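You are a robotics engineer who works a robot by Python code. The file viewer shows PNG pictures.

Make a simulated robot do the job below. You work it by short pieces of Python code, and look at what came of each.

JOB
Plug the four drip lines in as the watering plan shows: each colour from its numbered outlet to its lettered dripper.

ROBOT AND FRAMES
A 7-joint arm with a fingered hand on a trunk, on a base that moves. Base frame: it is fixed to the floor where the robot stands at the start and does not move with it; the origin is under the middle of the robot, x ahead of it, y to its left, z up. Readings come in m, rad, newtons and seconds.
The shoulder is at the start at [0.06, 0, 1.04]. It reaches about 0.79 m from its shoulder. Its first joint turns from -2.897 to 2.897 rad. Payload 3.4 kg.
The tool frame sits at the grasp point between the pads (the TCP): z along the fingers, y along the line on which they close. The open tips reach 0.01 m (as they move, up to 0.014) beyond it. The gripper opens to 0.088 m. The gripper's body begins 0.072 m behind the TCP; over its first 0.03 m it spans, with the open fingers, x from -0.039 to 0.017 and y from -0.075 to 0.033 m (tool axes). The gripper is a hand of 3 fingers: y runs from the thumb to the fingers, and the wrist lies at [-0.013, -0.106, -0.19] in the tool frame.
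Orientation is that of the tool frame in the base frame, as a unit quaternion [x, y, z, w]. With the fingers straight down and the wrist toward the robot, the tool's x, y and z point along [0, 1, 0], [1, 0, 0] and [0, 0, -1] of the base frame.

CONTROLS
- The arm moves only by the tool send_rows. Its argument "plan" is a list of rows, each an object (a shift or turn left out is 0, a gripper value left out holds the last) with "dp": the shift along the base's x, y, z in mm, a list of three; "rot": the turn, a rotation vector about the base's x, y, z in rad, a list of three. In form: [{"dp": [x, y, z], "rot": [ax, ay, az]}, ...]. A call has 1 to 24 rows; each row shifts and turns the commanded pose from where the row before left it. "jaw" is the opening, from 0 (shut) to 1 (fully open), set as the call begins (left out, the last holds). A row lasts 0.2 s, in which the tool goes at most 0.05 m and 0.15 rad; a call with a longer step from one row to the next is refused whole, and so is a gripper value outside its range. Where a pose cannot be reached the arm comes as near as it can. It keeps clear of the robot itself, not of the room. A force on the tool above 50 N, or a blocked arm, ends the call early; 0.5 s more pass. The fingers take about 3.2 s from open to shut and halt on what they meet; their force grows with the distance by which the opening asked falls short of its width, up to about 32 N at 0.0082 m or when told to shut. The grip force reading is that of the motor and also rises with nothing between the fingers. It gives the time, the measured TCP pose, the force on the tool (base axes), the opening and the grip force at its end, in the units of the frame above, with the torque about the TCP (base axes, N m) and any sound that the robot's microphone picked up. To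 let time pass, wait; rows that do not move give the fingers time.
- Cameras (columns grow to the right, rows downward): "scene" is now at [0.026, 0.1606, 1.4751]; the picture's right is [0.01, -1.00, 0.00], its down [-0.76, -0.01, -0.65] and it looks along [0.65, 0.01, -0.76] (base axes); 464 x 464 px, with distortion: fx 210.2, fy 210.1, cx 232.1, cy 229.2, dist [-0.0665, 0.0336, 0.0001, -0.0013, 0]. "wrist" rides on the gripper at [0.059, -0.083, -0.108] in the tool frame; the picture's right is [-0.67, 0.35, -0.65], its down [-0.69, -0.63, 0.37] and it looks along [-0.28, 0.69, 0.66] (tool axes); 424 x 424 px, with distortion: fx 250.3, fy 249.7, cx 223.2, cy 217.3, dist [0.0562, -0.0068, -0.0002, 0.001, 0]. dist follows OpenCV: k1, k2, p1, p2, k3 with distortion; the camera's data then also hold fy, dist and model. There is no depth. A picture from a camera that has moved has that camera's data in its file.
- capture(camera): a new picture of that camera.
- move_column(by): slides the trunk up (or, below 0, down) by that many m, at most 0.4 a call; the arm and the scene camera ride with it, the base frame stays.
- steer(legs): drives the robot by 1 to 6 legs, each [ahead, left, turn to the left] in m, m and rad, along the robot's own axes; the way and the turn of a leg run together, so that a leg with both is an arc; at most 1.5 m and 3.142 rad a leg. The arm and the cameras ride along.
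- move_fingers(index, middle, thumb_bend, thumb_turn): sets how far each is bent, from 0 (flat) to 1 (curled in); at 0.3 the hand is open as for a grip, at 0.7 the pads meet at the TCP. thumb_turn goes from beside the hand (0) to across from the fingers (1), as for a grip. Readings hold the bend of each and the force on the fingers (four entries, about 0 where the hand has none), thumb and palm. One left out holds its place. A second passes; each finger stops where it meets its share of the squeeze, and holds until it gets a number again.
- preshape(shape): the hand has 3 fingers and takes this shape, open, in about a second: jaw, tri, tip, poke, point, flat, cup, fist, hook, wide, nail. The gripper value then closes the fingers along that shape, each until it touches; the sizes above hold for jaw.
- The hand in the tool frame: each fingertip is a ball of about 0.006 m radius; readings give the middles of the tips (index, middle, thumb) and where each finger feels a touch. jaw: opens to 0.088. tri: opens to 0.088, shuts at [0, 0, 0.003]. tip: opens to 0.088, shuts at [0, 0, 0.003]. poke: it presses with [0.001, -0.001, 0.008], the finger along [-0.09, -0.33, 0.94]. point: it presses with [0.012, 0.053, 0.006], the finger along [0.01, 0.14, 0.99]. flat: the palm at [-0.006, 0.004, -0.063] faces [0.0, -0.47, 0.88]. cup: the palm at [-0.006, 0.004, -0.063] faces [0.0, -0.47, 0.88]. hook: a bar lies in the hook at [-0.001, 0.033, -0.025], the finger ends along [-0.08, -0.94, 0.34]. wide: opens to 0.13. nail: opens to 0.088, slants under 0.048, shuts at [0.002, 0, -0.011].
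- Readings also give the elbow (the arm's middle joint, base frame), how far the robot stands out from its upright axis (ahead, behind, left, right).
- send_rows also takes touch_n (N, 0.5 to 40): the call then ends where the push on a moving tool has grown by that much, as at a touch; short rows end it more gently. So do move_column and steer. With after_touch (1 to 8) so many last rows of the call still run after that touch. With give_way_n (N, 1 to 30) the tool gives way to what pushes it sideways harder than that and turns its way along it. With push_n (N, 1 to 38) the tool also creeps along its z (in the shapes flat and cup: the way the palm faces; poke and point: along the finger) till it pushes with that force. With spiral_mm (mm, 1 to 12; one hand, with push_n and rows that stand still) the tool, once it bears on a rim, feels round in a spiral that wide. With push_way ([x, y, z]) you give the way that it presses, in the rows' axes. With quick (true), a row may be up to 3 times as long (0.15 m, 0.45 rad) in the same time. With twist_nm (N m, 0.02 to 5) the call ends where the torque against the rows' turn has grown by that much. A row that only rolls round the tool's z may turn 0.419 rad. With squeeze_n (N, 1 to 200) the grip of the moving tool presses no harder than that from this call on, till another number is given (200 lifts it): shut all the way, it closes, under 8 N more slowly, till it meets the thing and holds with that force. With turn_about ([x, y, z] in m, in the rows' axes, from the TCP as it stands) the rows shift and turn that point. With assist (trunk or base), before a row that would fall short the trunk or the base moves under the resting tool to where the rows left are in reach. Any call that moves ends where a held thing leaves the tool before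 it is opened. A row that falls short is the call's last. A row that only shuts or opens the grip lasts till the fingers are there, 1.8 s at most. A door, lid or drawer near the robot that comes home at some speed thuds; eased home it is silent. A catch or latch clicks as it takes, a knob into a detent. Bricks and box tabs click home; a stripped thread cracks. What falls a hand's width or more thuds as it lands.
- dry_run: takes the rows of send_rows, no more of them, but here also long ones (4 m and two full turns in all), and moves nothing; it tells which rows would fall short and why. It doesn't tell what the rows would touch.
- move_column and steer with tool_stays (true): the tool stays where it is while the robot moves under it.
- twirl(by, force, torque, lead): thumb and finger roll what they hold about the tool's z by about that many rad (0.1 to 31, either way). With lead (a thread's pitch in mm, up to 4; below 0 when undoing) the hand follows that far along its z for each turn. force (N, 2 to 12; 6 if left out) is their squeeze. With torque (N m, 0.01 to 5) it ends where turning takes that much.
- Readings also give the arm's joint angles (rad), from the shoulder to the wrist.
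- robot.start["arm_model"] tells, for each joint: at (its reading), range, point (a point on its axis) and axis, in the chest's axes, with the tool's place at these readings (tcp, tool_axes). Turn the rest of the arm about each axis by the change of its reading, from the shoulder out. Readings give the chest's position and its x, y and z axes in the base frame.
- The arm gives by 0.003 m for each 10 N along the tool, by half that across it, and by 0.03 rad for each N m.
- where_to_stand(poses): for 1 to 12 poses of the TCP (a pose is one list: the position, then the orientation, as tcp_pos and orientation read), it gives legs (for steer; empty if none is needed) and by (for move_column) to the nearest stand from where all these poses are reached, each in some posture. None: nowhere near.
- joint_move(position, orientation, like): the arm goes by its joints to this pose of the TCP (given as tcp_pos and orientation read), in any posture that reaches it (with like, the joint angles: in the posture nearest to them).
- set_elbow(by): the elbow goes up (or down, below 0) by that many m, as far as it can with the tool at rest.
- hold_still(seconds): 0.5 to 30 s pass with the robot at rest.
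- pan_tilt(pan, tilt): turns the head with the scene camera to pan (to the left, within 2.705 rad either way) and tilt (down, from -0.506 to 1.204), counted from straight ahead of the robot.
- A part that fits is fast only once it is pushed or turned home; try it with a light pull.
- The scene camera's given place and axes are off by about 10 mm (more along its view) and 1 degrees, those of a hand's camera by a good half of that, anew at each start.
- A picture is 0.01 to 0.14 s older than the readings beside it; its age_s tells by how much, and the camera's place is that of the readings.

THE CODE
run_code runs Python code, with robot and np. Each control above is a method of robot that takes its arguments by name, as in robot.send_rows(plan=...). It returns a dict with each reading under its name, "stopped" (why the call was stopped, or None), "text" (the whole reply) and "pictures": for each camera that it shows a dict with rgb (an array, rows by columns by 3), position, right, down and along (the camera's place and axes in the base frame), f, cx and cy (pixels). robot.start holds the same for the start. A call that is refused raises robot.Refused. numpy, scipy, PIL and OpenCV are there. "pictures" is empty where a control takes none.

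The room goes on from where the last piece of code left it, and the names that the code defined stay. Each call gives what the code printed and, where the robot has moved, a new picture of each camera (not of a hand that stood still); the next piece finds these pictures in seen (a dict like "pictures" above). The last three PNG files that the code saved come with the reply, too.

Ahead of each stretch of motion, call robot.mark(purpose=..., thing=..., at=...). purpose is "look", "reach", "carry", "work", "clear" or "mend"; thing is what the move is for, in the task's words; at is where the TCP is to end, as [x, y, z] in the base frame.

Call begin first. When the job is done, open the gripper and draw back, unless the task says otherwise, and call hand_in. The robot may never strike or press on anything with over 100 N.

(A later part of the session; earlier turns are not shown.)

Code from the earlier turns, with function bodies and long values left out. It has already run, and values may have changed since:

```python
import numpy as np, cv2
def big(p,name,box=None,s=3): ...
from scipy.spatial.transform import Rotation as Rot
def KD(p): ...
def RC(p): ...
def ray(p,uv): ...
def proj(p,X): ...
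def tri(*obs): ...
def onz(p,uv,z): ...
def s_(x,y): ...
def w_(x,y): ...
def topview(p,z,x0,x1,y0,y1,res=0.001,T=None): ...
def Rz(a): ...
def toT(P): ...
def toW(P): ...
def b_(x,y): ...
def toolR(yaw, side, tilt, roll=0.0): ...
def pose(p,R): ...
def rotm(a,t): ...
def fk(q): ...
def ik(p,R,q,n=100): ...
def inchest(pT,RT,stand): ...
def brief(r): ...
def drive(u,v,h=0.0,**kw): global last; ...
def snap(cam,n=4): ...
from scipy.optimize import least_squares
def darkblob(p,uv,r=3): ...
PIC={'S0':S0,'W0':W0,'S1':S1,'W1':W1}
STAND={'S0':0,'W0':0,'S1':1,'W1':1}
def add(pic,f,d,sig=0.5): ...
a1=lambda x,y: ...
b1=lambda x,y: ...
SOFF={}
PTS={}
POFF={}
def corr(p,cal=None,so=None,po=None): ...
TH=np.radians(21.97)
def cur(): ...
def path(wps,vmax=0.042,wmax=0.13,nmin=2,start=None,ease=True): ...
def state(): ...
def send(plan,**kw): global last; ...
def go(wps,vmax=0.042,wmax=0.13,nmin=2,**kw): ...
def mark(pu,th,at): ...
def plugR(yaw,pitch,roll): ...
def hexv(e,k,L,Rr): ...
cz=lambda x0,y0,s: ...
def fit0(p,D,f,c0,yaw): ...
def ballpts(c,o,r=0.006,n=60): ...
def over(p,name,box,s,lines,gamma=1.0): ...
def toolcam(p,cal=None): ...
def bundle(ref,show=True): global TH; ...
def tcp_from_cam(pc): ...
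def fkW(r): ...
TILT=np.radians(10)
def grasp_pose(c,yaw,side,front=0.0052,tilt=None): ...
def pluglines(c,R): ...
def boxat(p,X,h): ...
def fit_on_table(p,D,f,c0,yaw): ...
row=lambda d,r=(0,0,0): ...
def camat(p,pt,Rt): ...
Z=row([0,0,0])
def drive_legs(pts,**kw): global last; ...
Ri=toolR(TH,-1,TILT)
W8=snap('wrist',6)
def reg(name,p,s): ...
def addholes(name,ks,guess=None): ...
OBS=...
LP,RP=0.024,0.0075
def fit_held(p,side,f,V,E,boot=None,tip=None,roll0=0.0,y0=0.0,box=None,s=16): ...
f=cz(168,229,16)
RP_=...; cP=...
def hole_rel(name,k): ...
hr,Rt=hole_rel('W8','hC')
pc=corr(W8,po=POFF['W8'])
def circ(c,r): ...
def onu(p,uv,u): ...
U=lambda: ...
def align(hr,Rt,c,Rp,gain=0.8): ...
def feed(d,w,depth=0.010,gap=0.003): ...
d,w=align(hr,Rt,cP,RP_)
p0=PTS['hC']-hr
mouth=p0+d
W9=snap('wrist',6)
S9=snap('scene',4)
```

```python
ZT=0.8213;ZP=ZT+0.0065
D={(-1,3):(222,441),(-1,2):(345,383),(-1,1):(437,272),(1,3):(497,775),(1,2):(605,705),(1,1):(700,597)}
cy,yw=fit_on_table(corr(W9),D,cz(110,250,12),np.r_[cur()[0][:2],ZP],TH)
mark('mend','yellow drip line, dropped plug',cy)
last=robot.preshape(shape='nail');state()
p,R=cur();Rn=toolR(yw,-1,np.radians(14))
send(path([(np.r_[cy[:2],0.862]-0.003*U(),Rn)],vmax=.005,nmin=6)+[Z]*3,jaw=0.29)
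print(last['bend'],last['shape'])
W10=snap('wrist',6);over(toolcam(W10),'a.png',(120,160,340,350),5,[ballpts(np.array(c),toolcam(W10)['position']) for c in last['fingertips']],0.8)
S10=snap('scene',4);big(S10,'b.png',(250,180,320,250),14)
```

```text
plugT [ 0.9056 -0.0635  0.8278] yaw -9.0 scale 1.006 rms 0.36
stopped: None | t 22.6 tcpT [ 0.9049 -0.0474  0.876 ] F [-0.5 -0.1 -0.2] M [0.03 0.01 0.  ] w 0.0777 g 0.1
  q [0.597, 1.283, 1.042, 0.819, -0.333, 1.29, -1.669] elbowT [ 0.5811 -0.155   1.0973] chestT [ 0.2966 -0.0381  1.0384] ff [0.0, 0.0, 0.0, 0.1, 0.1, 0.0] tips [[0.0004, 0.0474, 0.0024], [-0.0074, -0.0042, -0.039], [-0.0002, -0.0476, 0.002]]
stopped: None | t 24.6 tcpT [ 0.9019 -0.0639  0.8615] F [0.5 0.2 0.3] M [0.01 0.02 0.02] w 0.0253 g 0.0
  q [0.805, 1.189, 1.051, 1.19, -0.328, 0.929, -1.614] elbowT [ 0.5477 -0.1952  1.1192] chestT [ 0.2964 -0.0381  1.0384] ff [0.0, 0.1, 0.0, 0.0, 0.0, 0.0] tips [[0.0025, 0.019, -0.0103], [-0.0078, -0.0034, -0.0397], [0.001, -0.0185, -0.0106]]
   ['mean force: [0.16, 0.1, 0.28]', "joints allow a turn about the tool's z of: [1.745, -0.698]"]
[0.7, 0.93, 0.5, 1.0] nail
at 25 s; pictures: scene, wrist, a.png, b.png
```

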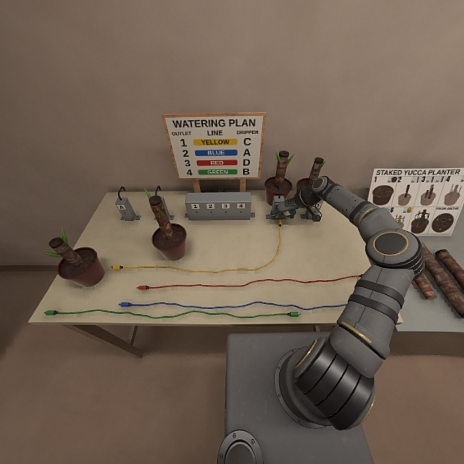

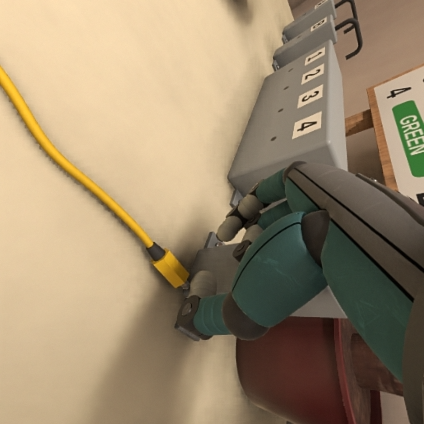

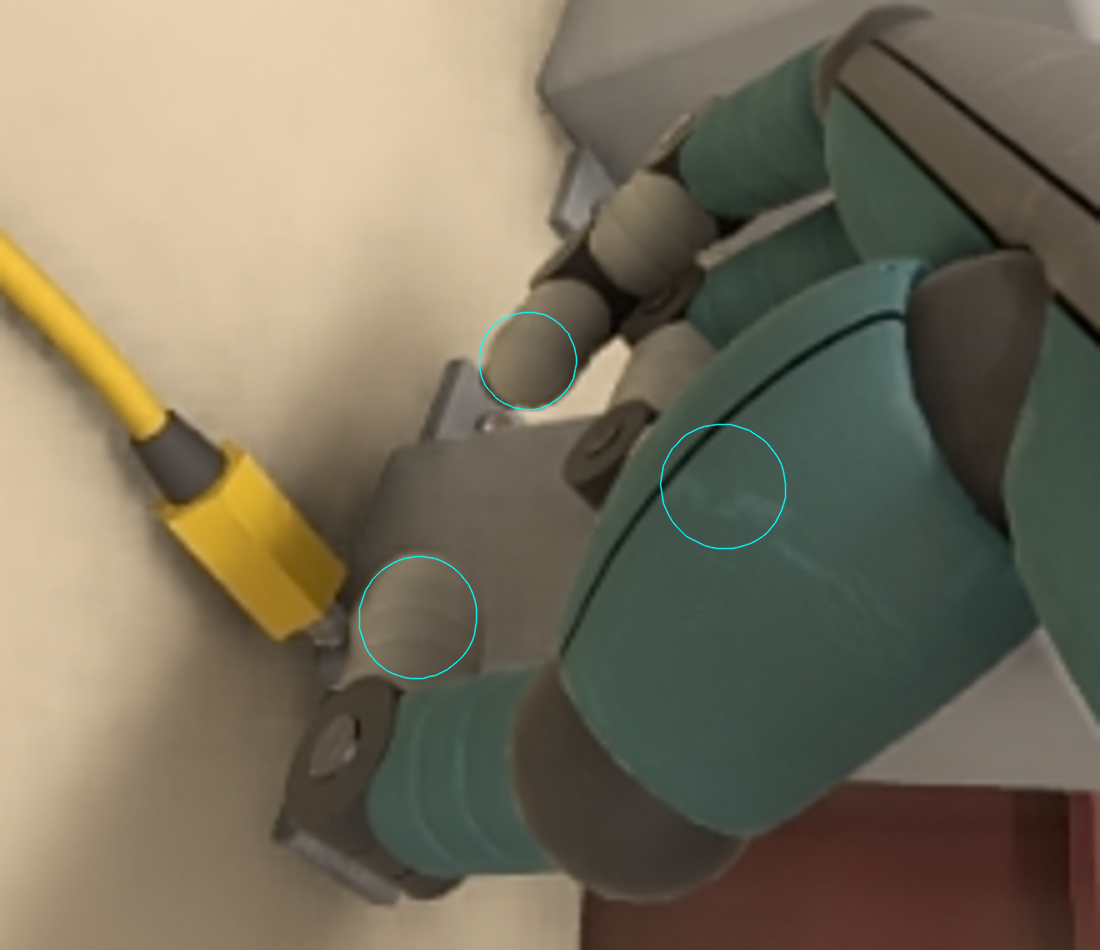

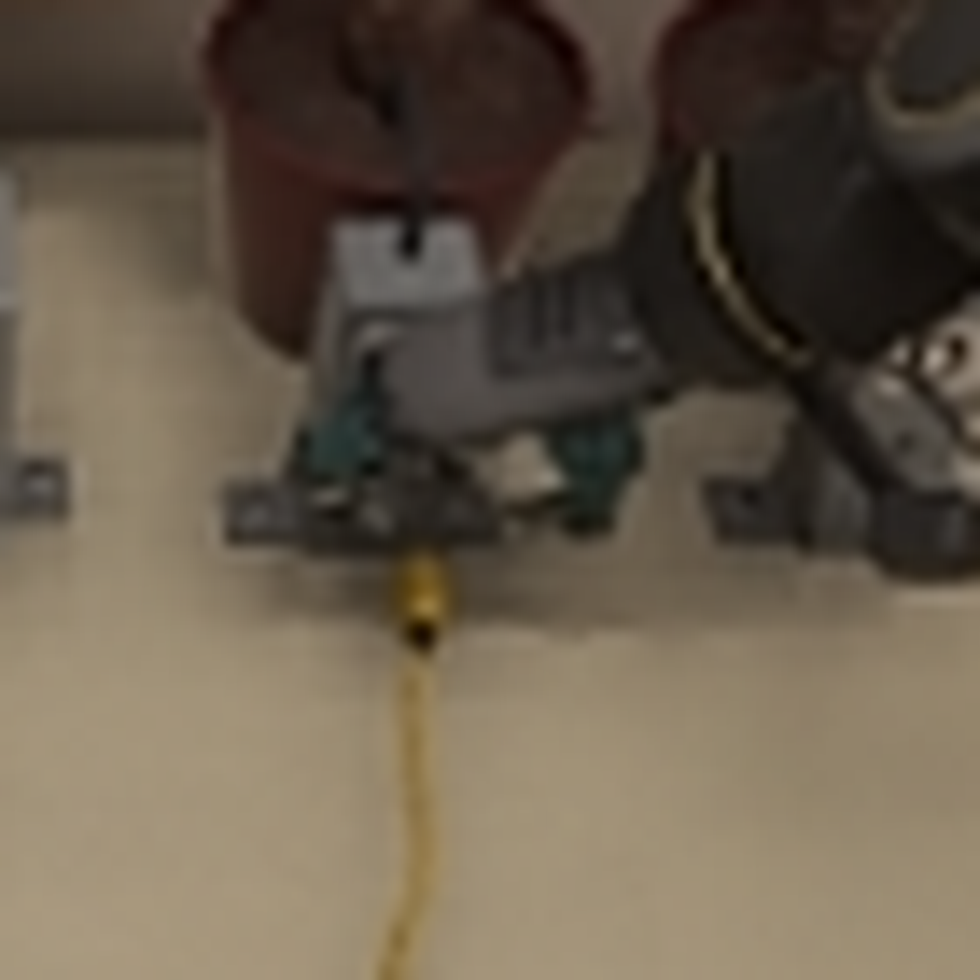

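```python
reg('W10',W10,2);addholes('W10',['h1','h2','h3','h4'])
pc=corr(W10);pt,Rt=tcp_from_cam(pc);print(toT(pt))
D={(-1,3):(161,517),(-1,2):(210,494),(-1,1):(244,449),(1,3):(280,641),(1,2):(322,613),(1,1):(348,571)}
pz=np.r_[pt[:2],(pt[2]+cur()[0][2]+.862)/3];pr=camat(W10,pz,Rt)
cy,yw=fit_on_table(pr,D,cz(120,160,5),np.r_[cur()[0][:2],ZP],TH)
NT=np.array([.0018,0.0002,-.0105])
a=plugR(yw,0,0)[:,0];pg=cy-a*0.004-Rt@NT;d=pg-pz;print(toT(d))
mark('mend','yellow drip line, dropped plug',pg)
n=6;pl=[row([d[0]/n,d[1]/n,(d[2]+.006)/n])]*n+[row([0,0,-.001])]*9
send(pl,touch_n=2.0)
W11=snap('wrist',6);print(toT(tcp_from_cam(corr(W11))[0]),toT(pg));over(toolcam(W11),'a.png',(160,200,290,345),8,[ballpts(np.array(c),toolcam(W10)['position']) for c in last['fingertips']],0.7)
```

```text
W10 h1 [289.6  69.8] [-0.2  0.9] -15.0 | W10 h2 [285.9  87.5] [0.8 0.4] -20.0 | W10 h3 [279.8 110.1] [0.2 0.5] -27.0 | W10 h4 [272.9 138.4] [0.7 0.3] -29.0 | 
[ 0.9025 -0.0635  0.8618]
plugT [ 0.9045 -0.0626  0.8278] yaw -8.5 scale 1.024 rms 0.45
[ 0.0023  0.0007 -0.0437]
stopped: stopped in row 15: the force on the tool changed by as much as was asked; the commanded pose now lies on the row's line, as far along as the tool got | t 28.7 tcpT [ 0.9047 -0.0609  0.8168] F [-1.1  0.3  0.6] M [ 0.    0.03 -0.02] w 0.0251 g 0.2
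  q [0.777, 1.278, 1.011, 1.164, -0.346, 0.873, -1.66] elbowT [ 0.5536 -0.1943  1.0994] chestT [ 0.2963 -0.0381  1.0384] ff [0.9, 0.0, 0.0, 0.1, 0.1, 0.1] tips [[0.0009, 0.0184, -0.0107], [-0.0072, -0.0027, -0.0398], [0.001, -0.0185, -0.0106]]
   ['touch: [[0.0043, 0.0163, -0.0041], -, -]', "joints allow a turn about the tool's z of: [3.665, -0.698]", "stopped in row 15: the force on the tool changed by as much as was asked; the commanded pose now lies on the row's line, as far along as the tool got"]
[ 0.9039 -0.0627  0.8167] [ 0.9048 -0.0628  0.818 ]
at 29 s; pictures: scene, wrist, a.png
```

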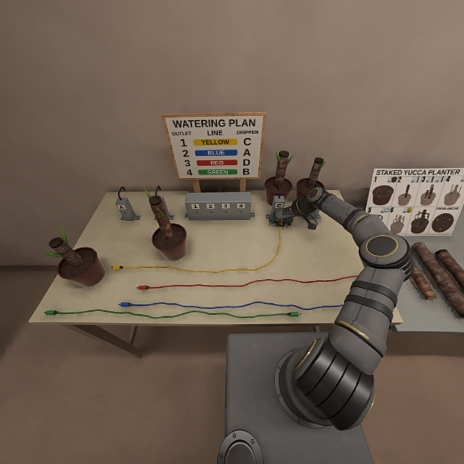

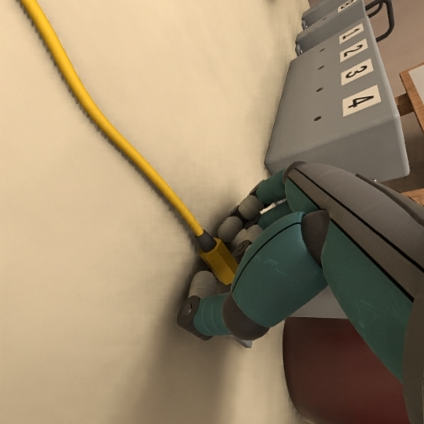

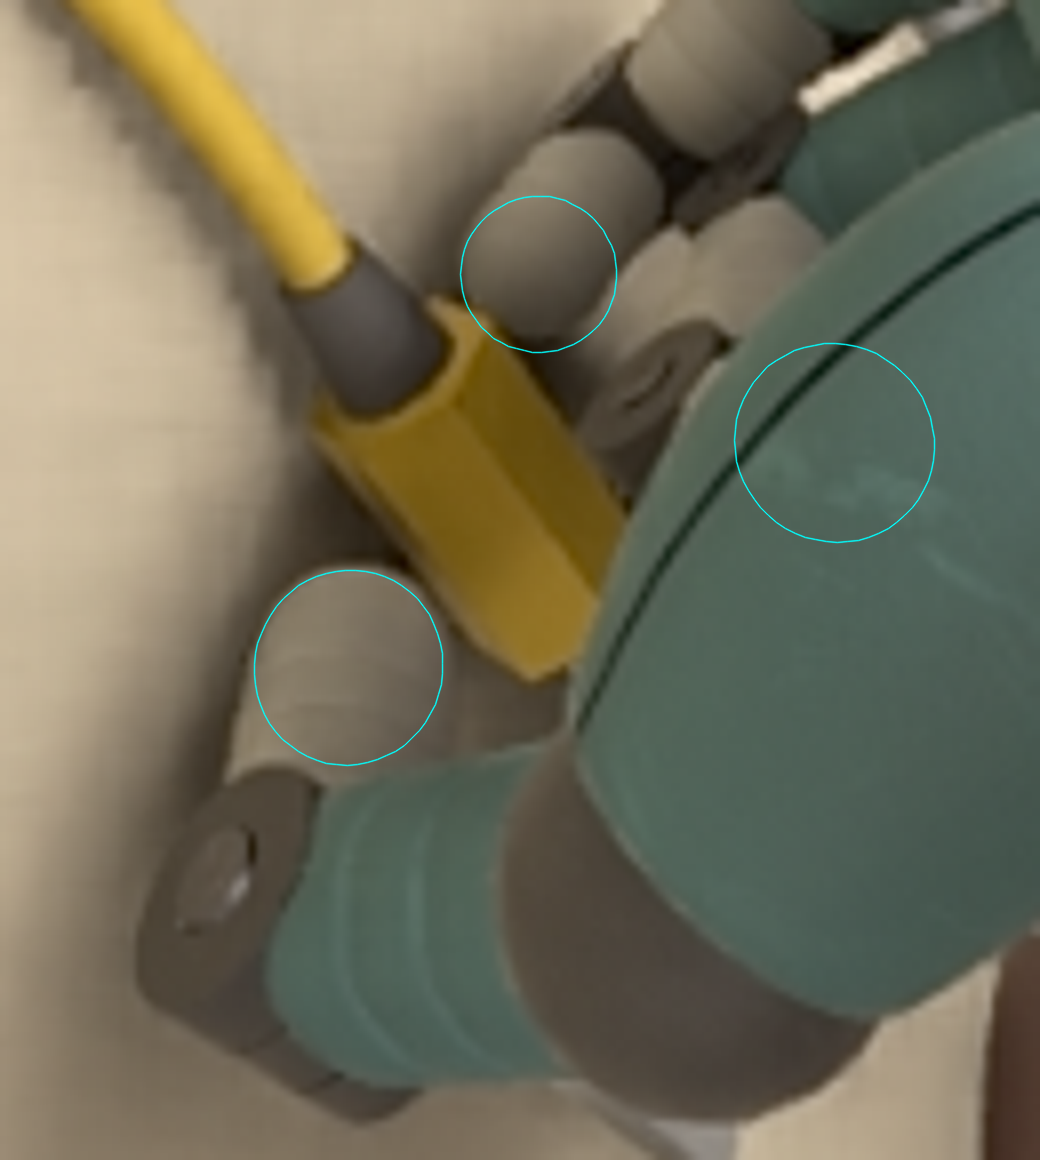

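```python
send([Z]*3,push_n=3,push_way=[0,0,-1])
send([Z]*6,jaw=0.0,squeeze_n=12,push_n=3,push_way=[0,0,-1])
print(last['bend'])
W12=snap('wrist',6);print(toT(tcp_from_cam(corr(W12))[0]));over(toolcam(W12),'a.png',(160,200,290,345),8,[ballpts(np.array(c),toolcam(W10)['position']) for c in last['fingertips']],0.7)
```

```text
stopped: None | t 29.9 tcpT [ 0.9046 -0.0611  0.8167] F [0.6 0.6 3.9] M [ 0.01 -0.01 -0.03] w 0.0253 g 0.0
  q [0.777, 1.278, 1.011, 1.164, -0.346, 0.871, -1.662] elbowT [ 0.5609 -0.1957  1.0951] chestT [ 0.2961 -0.0381  1.0384] ff [3.3, 0.0, 0.0, 0.1, 0.4, 0.0] tips [[0.0009, 0.0184, -0.0107], [-0.0072, -0.0027, -0.0398], [0.001, -0.0185, -0.0106]]
   ['mean force: [-0.34, 0.32, 2.36]', 'touch: [[0.0044, 0.0157, -0.0045], -, [0.0058, -0.0151, -0.0054]]', "joints allow a turn about the tool's z of: [3.665, -0.698]"]
stopped: None | t 32.4 tcpT [ 0.9045 -0.0624  0.8163] F [0.3 0.3 3.7] M [ 0.06  0.03 -0.03] w 0.0091 g 11.6
  q [0.777, 1.279, 1.011, 1.164, -0.346, 0.871, -1.662] elbowT [ 0.5609 -0.1957  1.0951] chestT [ 0.2961 -0.0381  1.0384] ff [11.2, 0.0, 0.1, 0.1, 10.2, 0.0] tips [[0.0033, 0.008, -0.0106], [-0.0073, -0.0024, -0.0487], [0.0025, -0.0128, -0.0133]]
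   ['mean force: [0.17, -0.2, 2.52]', 'touch: [[0.0032, 0.006, -0.0113], -, [0.002, -0.0091, -0.0104]]', "joints allow a turn about the tool's z of: [3.665, -0.698]"]
[0.74, 1.0, 0.5, 1.0]
[ 0.9038 -0.0635  0.8158]
at 32 s; pictures: scene, wrist, a.png
```

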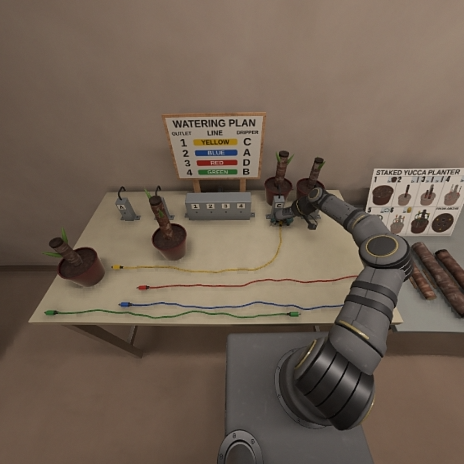

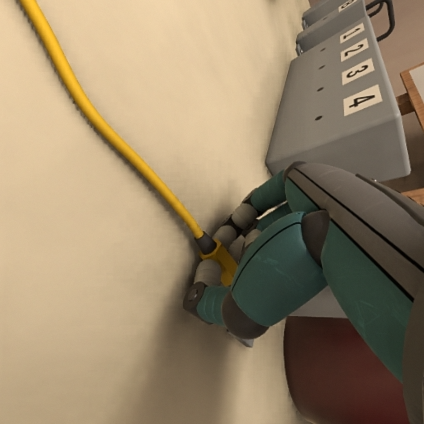

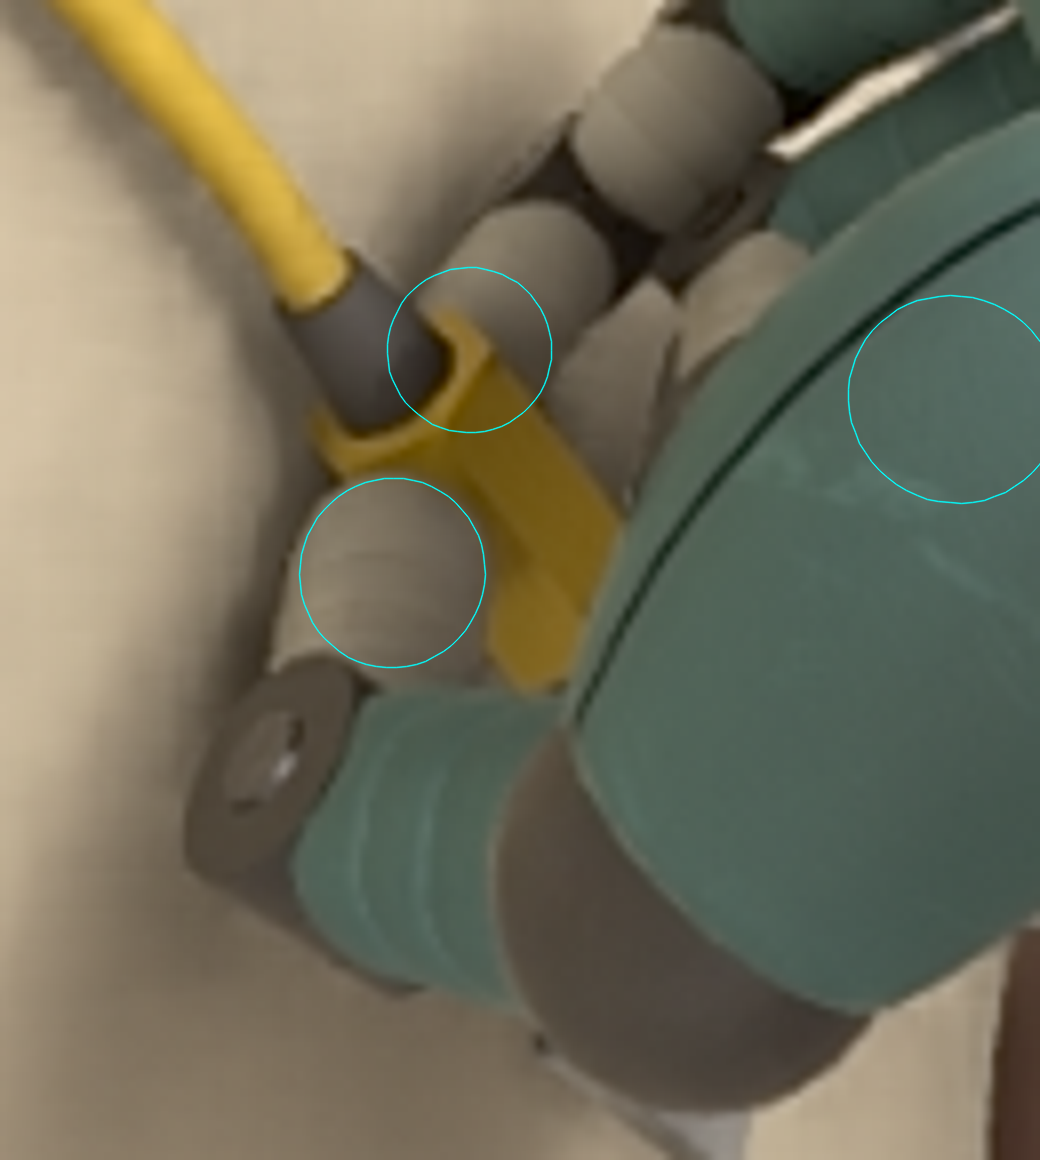

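```python
hC=toT(PTS['hC']);p,R=cur();Ri=toolR(TH,-1,np.radians(14))
NT=np.array([.003,-.002,-.0105])
tgt=toW(hC+[-.028-.012,0,0])-Ri@NT
mark('carry','yellow drip line, to dripper C',tgt)
go([(p+toW([-.004,0,.014]),R),(tgt,Ri)],vmax=.008)
W13=snap('wrist',6);over(toolcam(W13),'a.png',(160,200,290,345),8,[],0.7);big(W13,'b.png',None,3);big(W9,'c.png',None,3)
```

```text
stopped: None | t 34.4 tcpT [ 0.8929 -0.0465  0.8566] F [-1.5  0.4 -0.6] M [ 0.03 -0.01  0.01] w 0.0082 g 5.6
  q [0.773, 1.218, 1.065, 1.157, -0.33, 1.023, -1.726] elbowT [ 0.556  -0.191   1.1136] chestT [ 0.2964 -0.0381  1.0384] ff [4.7, 0.1, 0.0, 0.0, 4.5, 0.0] tips [[0.0034, 0.0095, -0.0102], [-0.0073, -0.0024, -0.0487], [0.0019, -0.0131, -0.0114]]
   ['touch: [[0.0034, 0.0043, -0.0119], -, [0.0033, -0.0093, -0.0099]]', "joints allow a turn about the tool's z of: [4.014, -0.698]"]
at 34 s; pictures: scene, wrist, a.png, b.png, c.png
```

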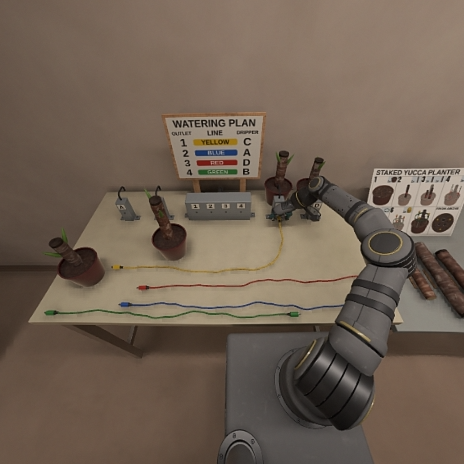

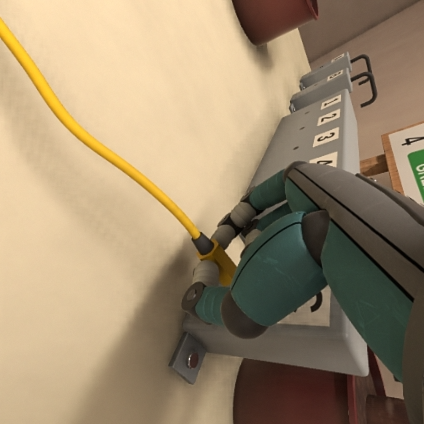

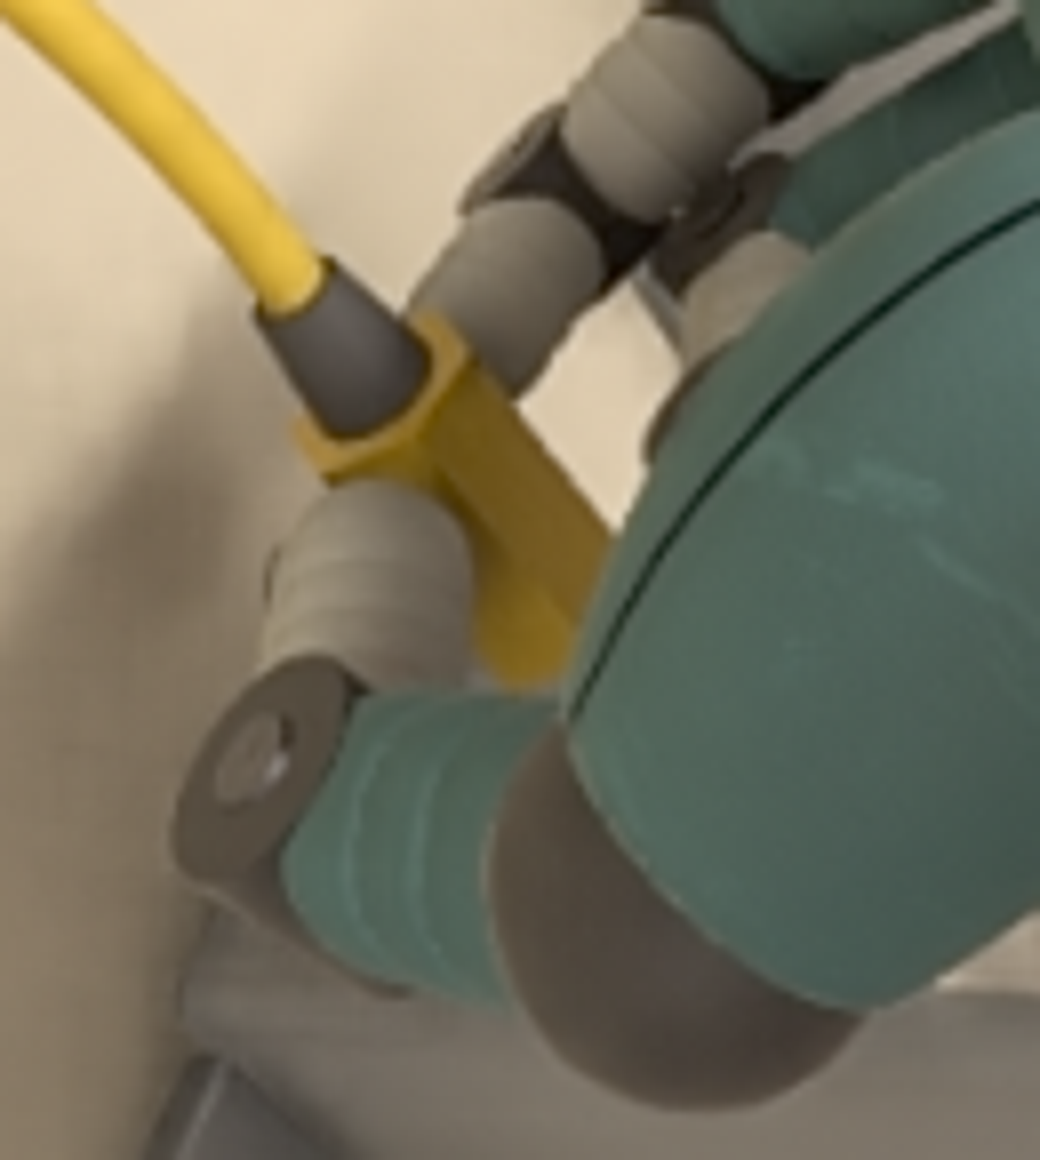

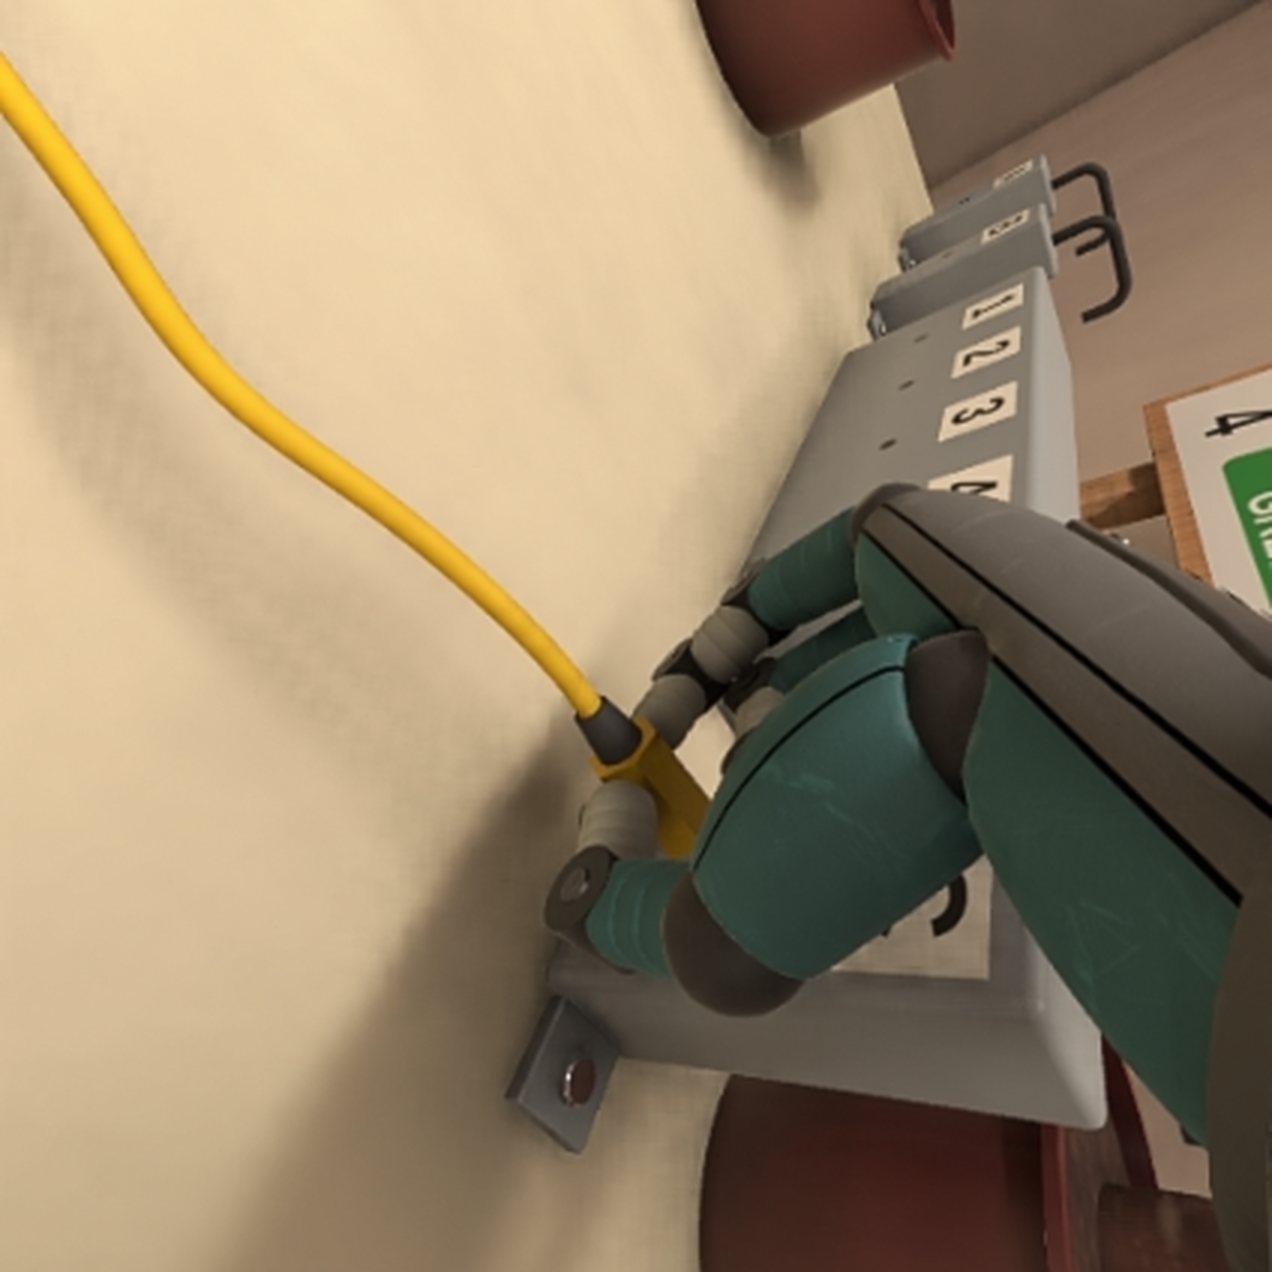

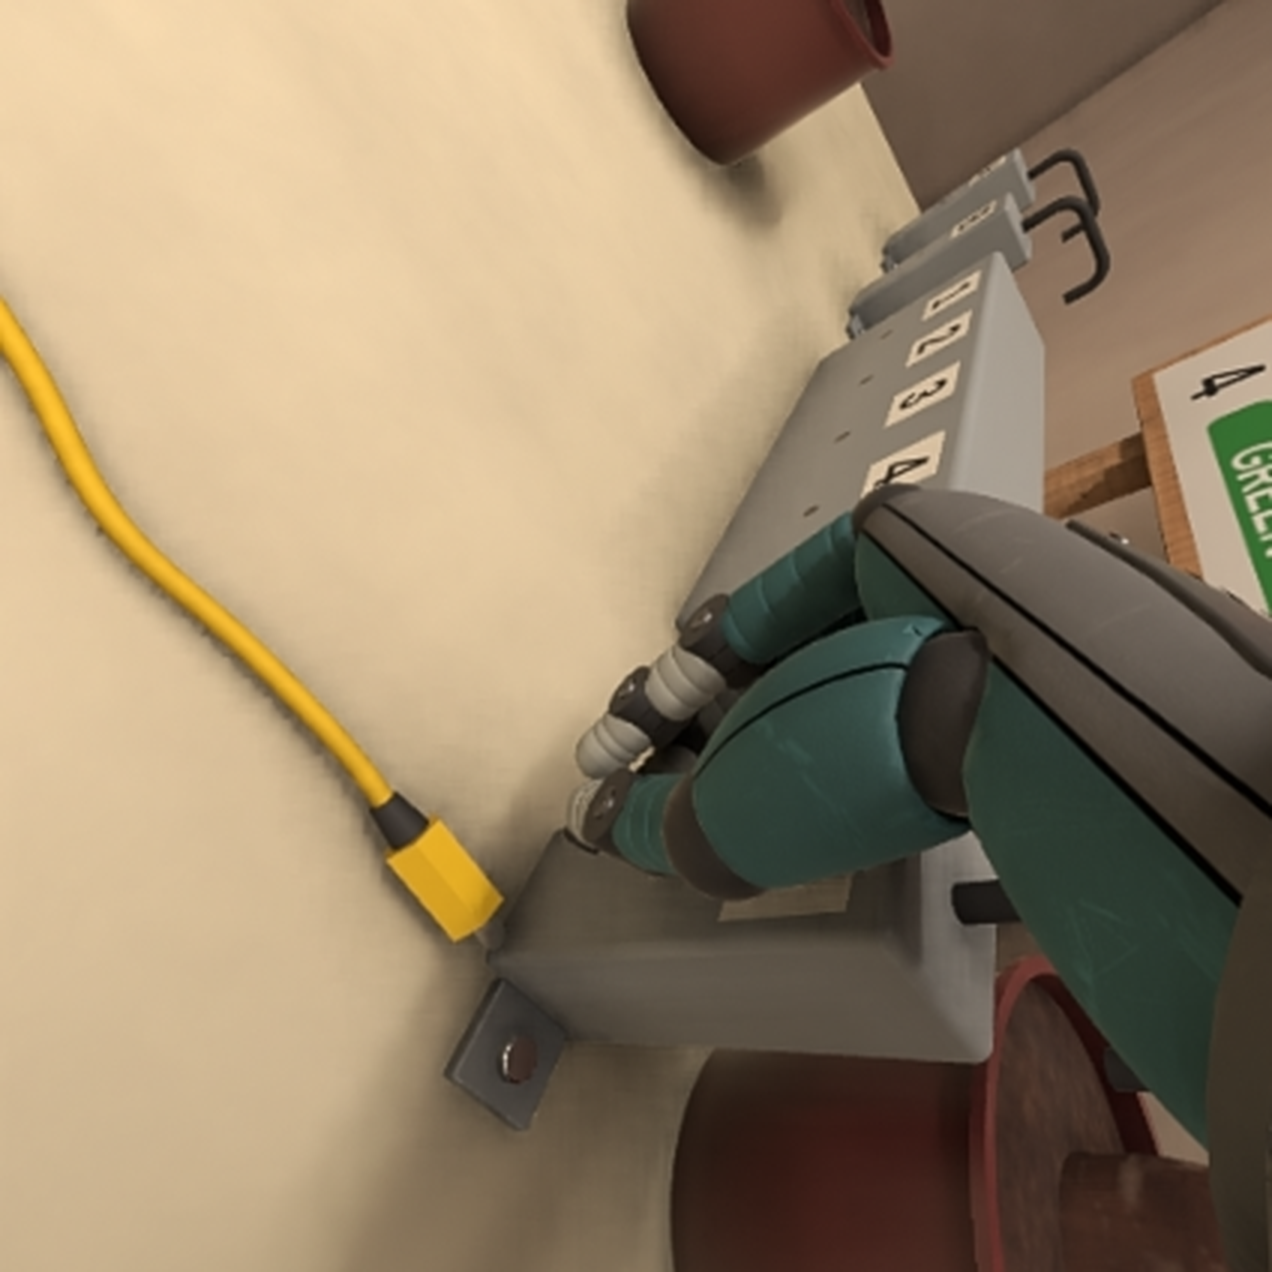

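```python
send([Z]*5,jaw=0.0,squeeze_n=16)
W14=snap('wrist',6);over(toolcam(W14),'a.png',(180,224,250,294),15,[],0.7)
```

```text
stopped: None | t 35.5 tcpT [ 0.8929 -0.0464  0.8569] F [-0.3 -0.2 -0.3] M [0. 0. 0.] w 0.0081 g 7.1
  q [0.773, 1.218, 1.065, 1.157, -0.33, 1.023, -1.724] elbowT [ 0.556  -0.191   1.1136] chestT [ 0.2964 -0.0381  1.0384] ff [6.1, 0.1, 0.0, 0.1, 6.1, 0.0] tips [[0.0034, 0.0095, -0.0102], [-0.0073, -0.0024, -0.0487], [0.0035, -0.0132, -0.0112]]
   ['mean force: [0.0, -0.01, -0.27]', 'touch: [[0.0025, 0.0048, -0.0112], -, [0.0033, -0.009, -0.0097]]', "joints allow a turn about the tool's z of: [4.014, -0.698]"]
at 36 s; pictures: scene, wrist, a.png
```

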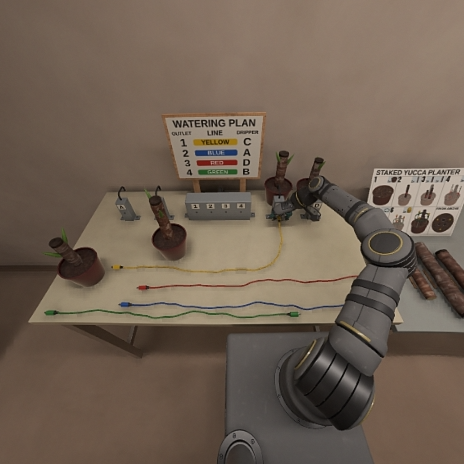

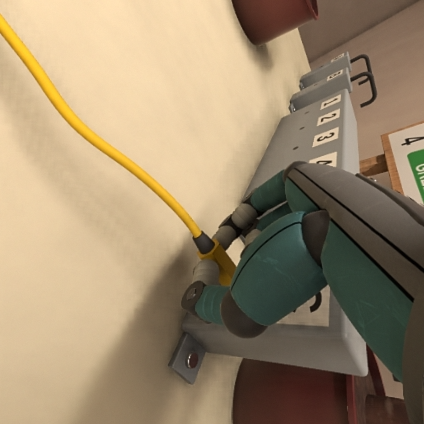

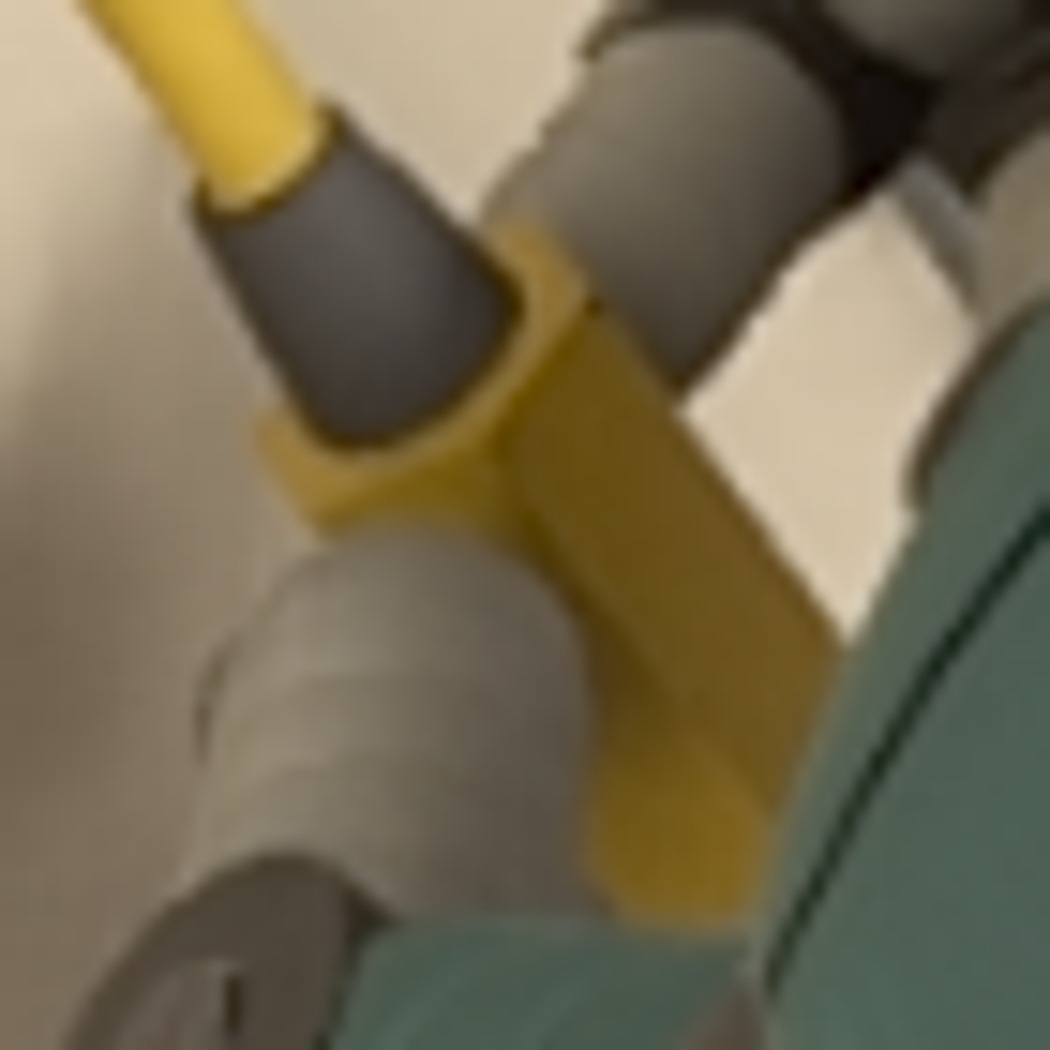

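```python
from scipy.ndimage import map_coordinates
def full(name): return corr(PIC[name],so=SOFF.get(STAND[name]),po=POFF.get(name))
FEAT={}
def track(k,p,search=4):
    ref,uv,ax,h=FEAT[k];pr=full(ref);o,d=ray(pr,uv);X=toT(o+d*np.linalg.norm(PTS[k]-o))
    g=np.linspace(-h,h,17);A,B=[a.ravel() for a in np.meshgrid(g,g)];m=A**2+B**2<=h*h*1.05;A,B=A[m],B[m]
    P=toW(X+(np.c_[0*A,A,B] if ax=='u' else np.c_[A,B,0*A]))
    gi=lambda q:cv2.GaussianBlur(np.asarray(q['rgb'],float).mean(2),(0,0),.6)
    nz=lambda v:(v-v.mean())/(v.std()+1e-6)
    T=nz(map_coordinates(gi(pr),proj(pr,P).T[::-1],order=1));G=gi(p);Q=proj(p,P)
    f=lambda s:nz(map_coordinates(G,(Q+s).T[::-1],order=1))-T
    ss=[(x,y) for x in np.arange(-search,search+.1,.5) for y in np.arange(-search,search+.1,.5)];s0=min(ss,key=lambda s:(f(np.array(s))**2).sum())
    s=least_squares(f,np.array(s0)+.01,diff_step=None,loss='soft_l1',f_scale=.5);return proj(p,toW(X))[0]+s.x,1-(s.fun**2).mean()/2,s.x
def newfeat(k,ref,uv,ax,val,h):
    p=full(ref);PTS[k]=toW(onu(p,uv,val)) if ax=='u' else onz(p,uv,val);FEAT[k]=(ref,uv,ax,h);OBS.append((ref,k,uv,.2))
def addfeats(name,ks):
    for k in ks:
        uv,q,s=track(k,full(name));print(name,k,s.round(1),round(q,2),end=' | ')
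        if q>.85: OBS.append((name,k,tuple(uv),.25))
    print()
f=cz(0,0,2.5)
newfeat('Ctr','W8',f(798,873),'u',.927,.0035);newfeat('Cbr','W8',f(691,864),'u',.927,.0035);newfeat('Cbolt','W8',f(511,946),'z',.8255,.006);newfeat('Cf','W8',f(463,958),'z',.824,.005)
reg('W9',W9,2);reg('W14',W14,2);reg('W11',W11,2)
addholes('W9',['h1','h2','h3','h4']);addholes('W14',['h1','h2','h3']);addholes('W11',['h1','h2','h3','h4'])
addfeats('W9',['Ctr','Cbr','Cbolt','Cf']);addfeats('W14',['Ctr','Cbolt','Cf'])
bundle(2,['hC','h4','Cbolt','Ctr'])
hr9,R9=hole_rel('W9','hC');print('first try: hole - pin',toT(hr9-R9@(cP+RP_[:,0]*.022)))
TILT=np.radians(14)
cP,RP_=fit_held(W14,-1,cz(180,224,15),{(-1,4):(254,428),(-1,3):(318,530),(-1,2):(487,450),(-1,1):(592,287),(-1,0):(535,222)},[(1,(683,408)),(1,(842,640)),(3,(612,905)),(2,(768,822))],boot=(260,152),y0=-.002,box=(180,224,250,294),s=15)
hr,Rt=hole_rel('W14','hC');print('hole - pin',toT(hr-Rt@(cP+RP_[:,0]*.022)),'axis',toT(Rt@RP_[:,0]))
```

```text
W9 h1 [294.9 111.1] [0.6 0.4] -10.0 | W9 h2 [288.5 126.1] [0.7 0.4] -10.0 | W9 h3 [280.4 145.1] [0.8 0.4] -14.0 | W9 h4 [270.2 169.6] [1.3 0.1] -16.0 | 
W14 h1 [306.5 112.1] [ 0.7 -0.1] -13.0 | W14 h2 [301.4 127.9] [0.6 0. ] -16.0 | W14 h3 [295.4 147.6] [ 0.8 -0.1] -27.0 | 
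W11 h1 [321.4  49.8] [ 0.  -0.1] -24.0 | W11 h2 [320.5  67.2] [ 0.5 -0.3] -26.0 | W11 h3 [318.8  89.4] [ 0.3 -0.4] -38.0 | W11 h4 [317.6 117.9] [ 1.2 -1. ] -45.0 | 
W9 Ctr [0.9 1.3] 0.98 | W9 Cbr [1. 1.] 0.98 | W9 Cbolt [0.4 1.8] 0.8 | W9 Cf [2.  2.1] 0.88 | 
W14 Ctr [1.8 1.3] 0.99 | W14 Cbolt [0.  1.4] 0.94 | W14 Cf [-0.5  1.3] 0.97 | 
S7 rms 0.32 [-0.2 -0.1  0.1 -0.2 -0.   0.1] [('sBR', array([-0.8, -1.3]))]
W9 rms 0.06 [-0.4 -0.1 -0.1 -0.7  0.2  0.4] []
W14 rms 0.09 [ 0.2  0.5 -0.4 -0.5 -0.5  0.4] []
W11 rms 0.09 [ 0.2 -0.1 -0.2  0.2  0.2 -0.6] []
tips [[0.3, 0.0], [0.7, -0.8], [-0.1, 0.8], [0.1, 2.1], [-1.0, -1.1], [-2.0, -0.1]]
cal {'scene': array([-3. ,  2.4,  3.5, -6.5, -1.6, 21.3]), 'wrist': array([ 6.5,  0.8, -2.5, -5.6, 11.9,  9.5])} [0.4 0.5 1.  2.1 1.8 2.6] TH 20.85 {0: array([-0.6, -0.1, -0.6]), 1: array([ 0.3,  0.4, -0.7]), 2: array([ 0., -0.,  0.])}
hC [ 0.927  -0.0472  0.8695] [0.7 0.8 0.8]
h4 [0.927  0.1032 0.8698] [0.6 1.  0.7]
Cbolt [ 0.9496 -0.0783  0.8218] [5.  4.2 6.1]
Ctr [ 0.9265 -0.0626  0.9169] [1.  1.3 0.9]
first try: hole - pin [-0.0044 -0.0009 -0.0007]
held: c [ -2.6  -2.  -10.4] yaw,pitch,roll [-0.6 -0.9 13.1] res [-0.6  0.4 -2.  -1.6 -0.4 -0.4  0.8  0.5 -0.6 -0.8 -0.2  1.3 -0.2 -0.   1.7  2.1 -0.  -0.5]
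hole - pin [0.0122 0.0011 0.0011] axis [ 0.9998 -0.0116  0.0151]
at 36 s; pictures: b.png
```

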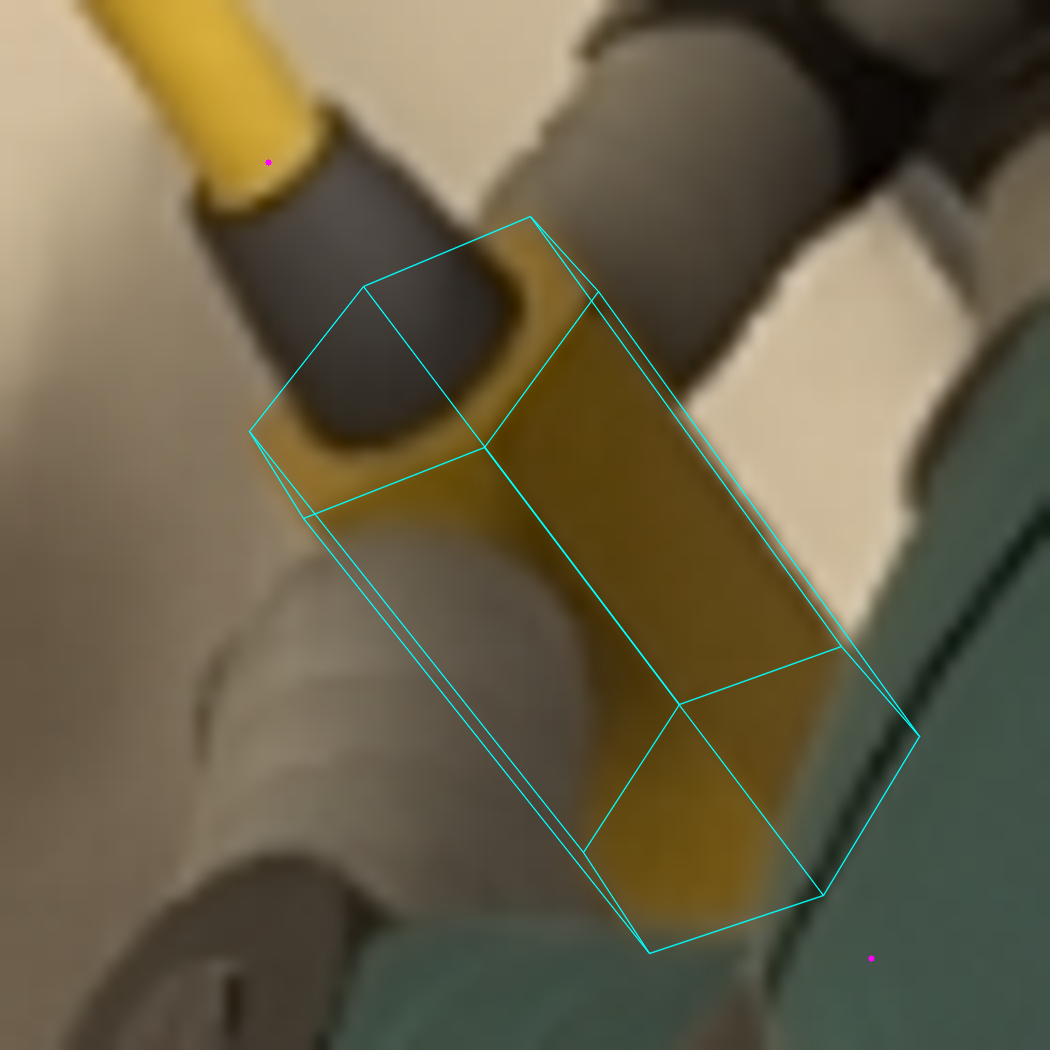

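```python
def locate(name,sp=.001):
    ob=[o for o in OBS if o[0]==name and o[1] in PTS];X=[PTS[o[1]] for o in ob]
    f=lambda po:np.r_[((proj(corr(PIC[name],so=SOFF.get(STAND[name]),po=po),X)-[o[2] for o in ob])/np.array([o[3] for o in ob])[:,None]).ravel(),po/np.array([sp]*3+[.002]*3)]
    s=least_squares(f,np.zeros(6),x_scale=.01,loss='soft_l1');POFF[name]=s.x;print('po',(s.x*1000).round(1),'res',s.fun[:-6].std().round(2))
def pin_off(name,k,c,Rp):
    hr,Rt=hole_rel(name,k);print('hole - pin (mm)',(toT(hr-Rt@(c+Rp[:,0]*.022))*1000).round(1),'axis',toT(Rt@Rp[:,0]));return hr,Rt
d,w=align(hr,Rt,cP,RP_,0.5)
mark('work','yellow drip line, into dripper C',cur()[0]+d+U()*.01)
du=d@U();lat=d-du*U()
send([row(U()*(du-.002)*a+lat*b,w*b) for a,b in((.3,.5),(.35,.5),(.25,0),(.1,0))],touch_n=2.0)
W15=snap('wrist',6);reg('W15',W15,2);addholes('W15',['h1','h2','h3']);addfeats('W15',['Ctr','Cbolt','Cf']);locate('W15');hr,Rt=pin_off('W15','hC',cP,RP_)
over(toolcam(W15),'a.png',(180,224,250,294),15,pluglines(cP,RP_),0.7)
```

```text
stopped: None | t 36.9 tcpT [ 0.9024 -0.0431  0.8585] F [-1.3 -0.  -0.6] M [-0.03  0.03  0.02] w 0.0079 g 6.8
  q [0.717, 1.246, 1.058, 1.058, -0.332, 1.077, -1.731] elbowT [ 0.5659 -0.1774  1.1071] chestT [ 0.2967 -0.0372  1.0384] ff [6.5, 0.0, 0.0, 0.0, 6.5, 0.0] tips [[0.0033, 0.0095, -0.0104], [-0.0073, -0.0024, -0.0487], [0.0021, -0.013, -0.0108]]
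   ['touch: [[0.002, 0.0049, -0.0117], -, [0.0025, -0.0092, -0.0091]]', "joints allow a turn about the tool's z of: [1.92, -0.524]"]
W15 h1 [303.8 108.6] [-0.3  0.3] -12.0 | W15 h2 [298.8 123.5] [-0.   0.3] -13.0 | W15 h3 [292.  142.5] [0.1 0.3] -25.0 | 
W15 Ctr [0.3 1.3] 0.99 | W15 Cbolt [-0.2  0.8] 0.9 | W15 Cf [-0.5  1. ] 0.98 | 
po [-0.3  0.4 -0.2  0.6 -0.5  0.2] res 0.37
hole - pin (mm) [ 2.2 -0.6  0.2] axis [ 1.     -0.0023  0.0077]
at 37 s; pictures: scene, wrist, a.png
```

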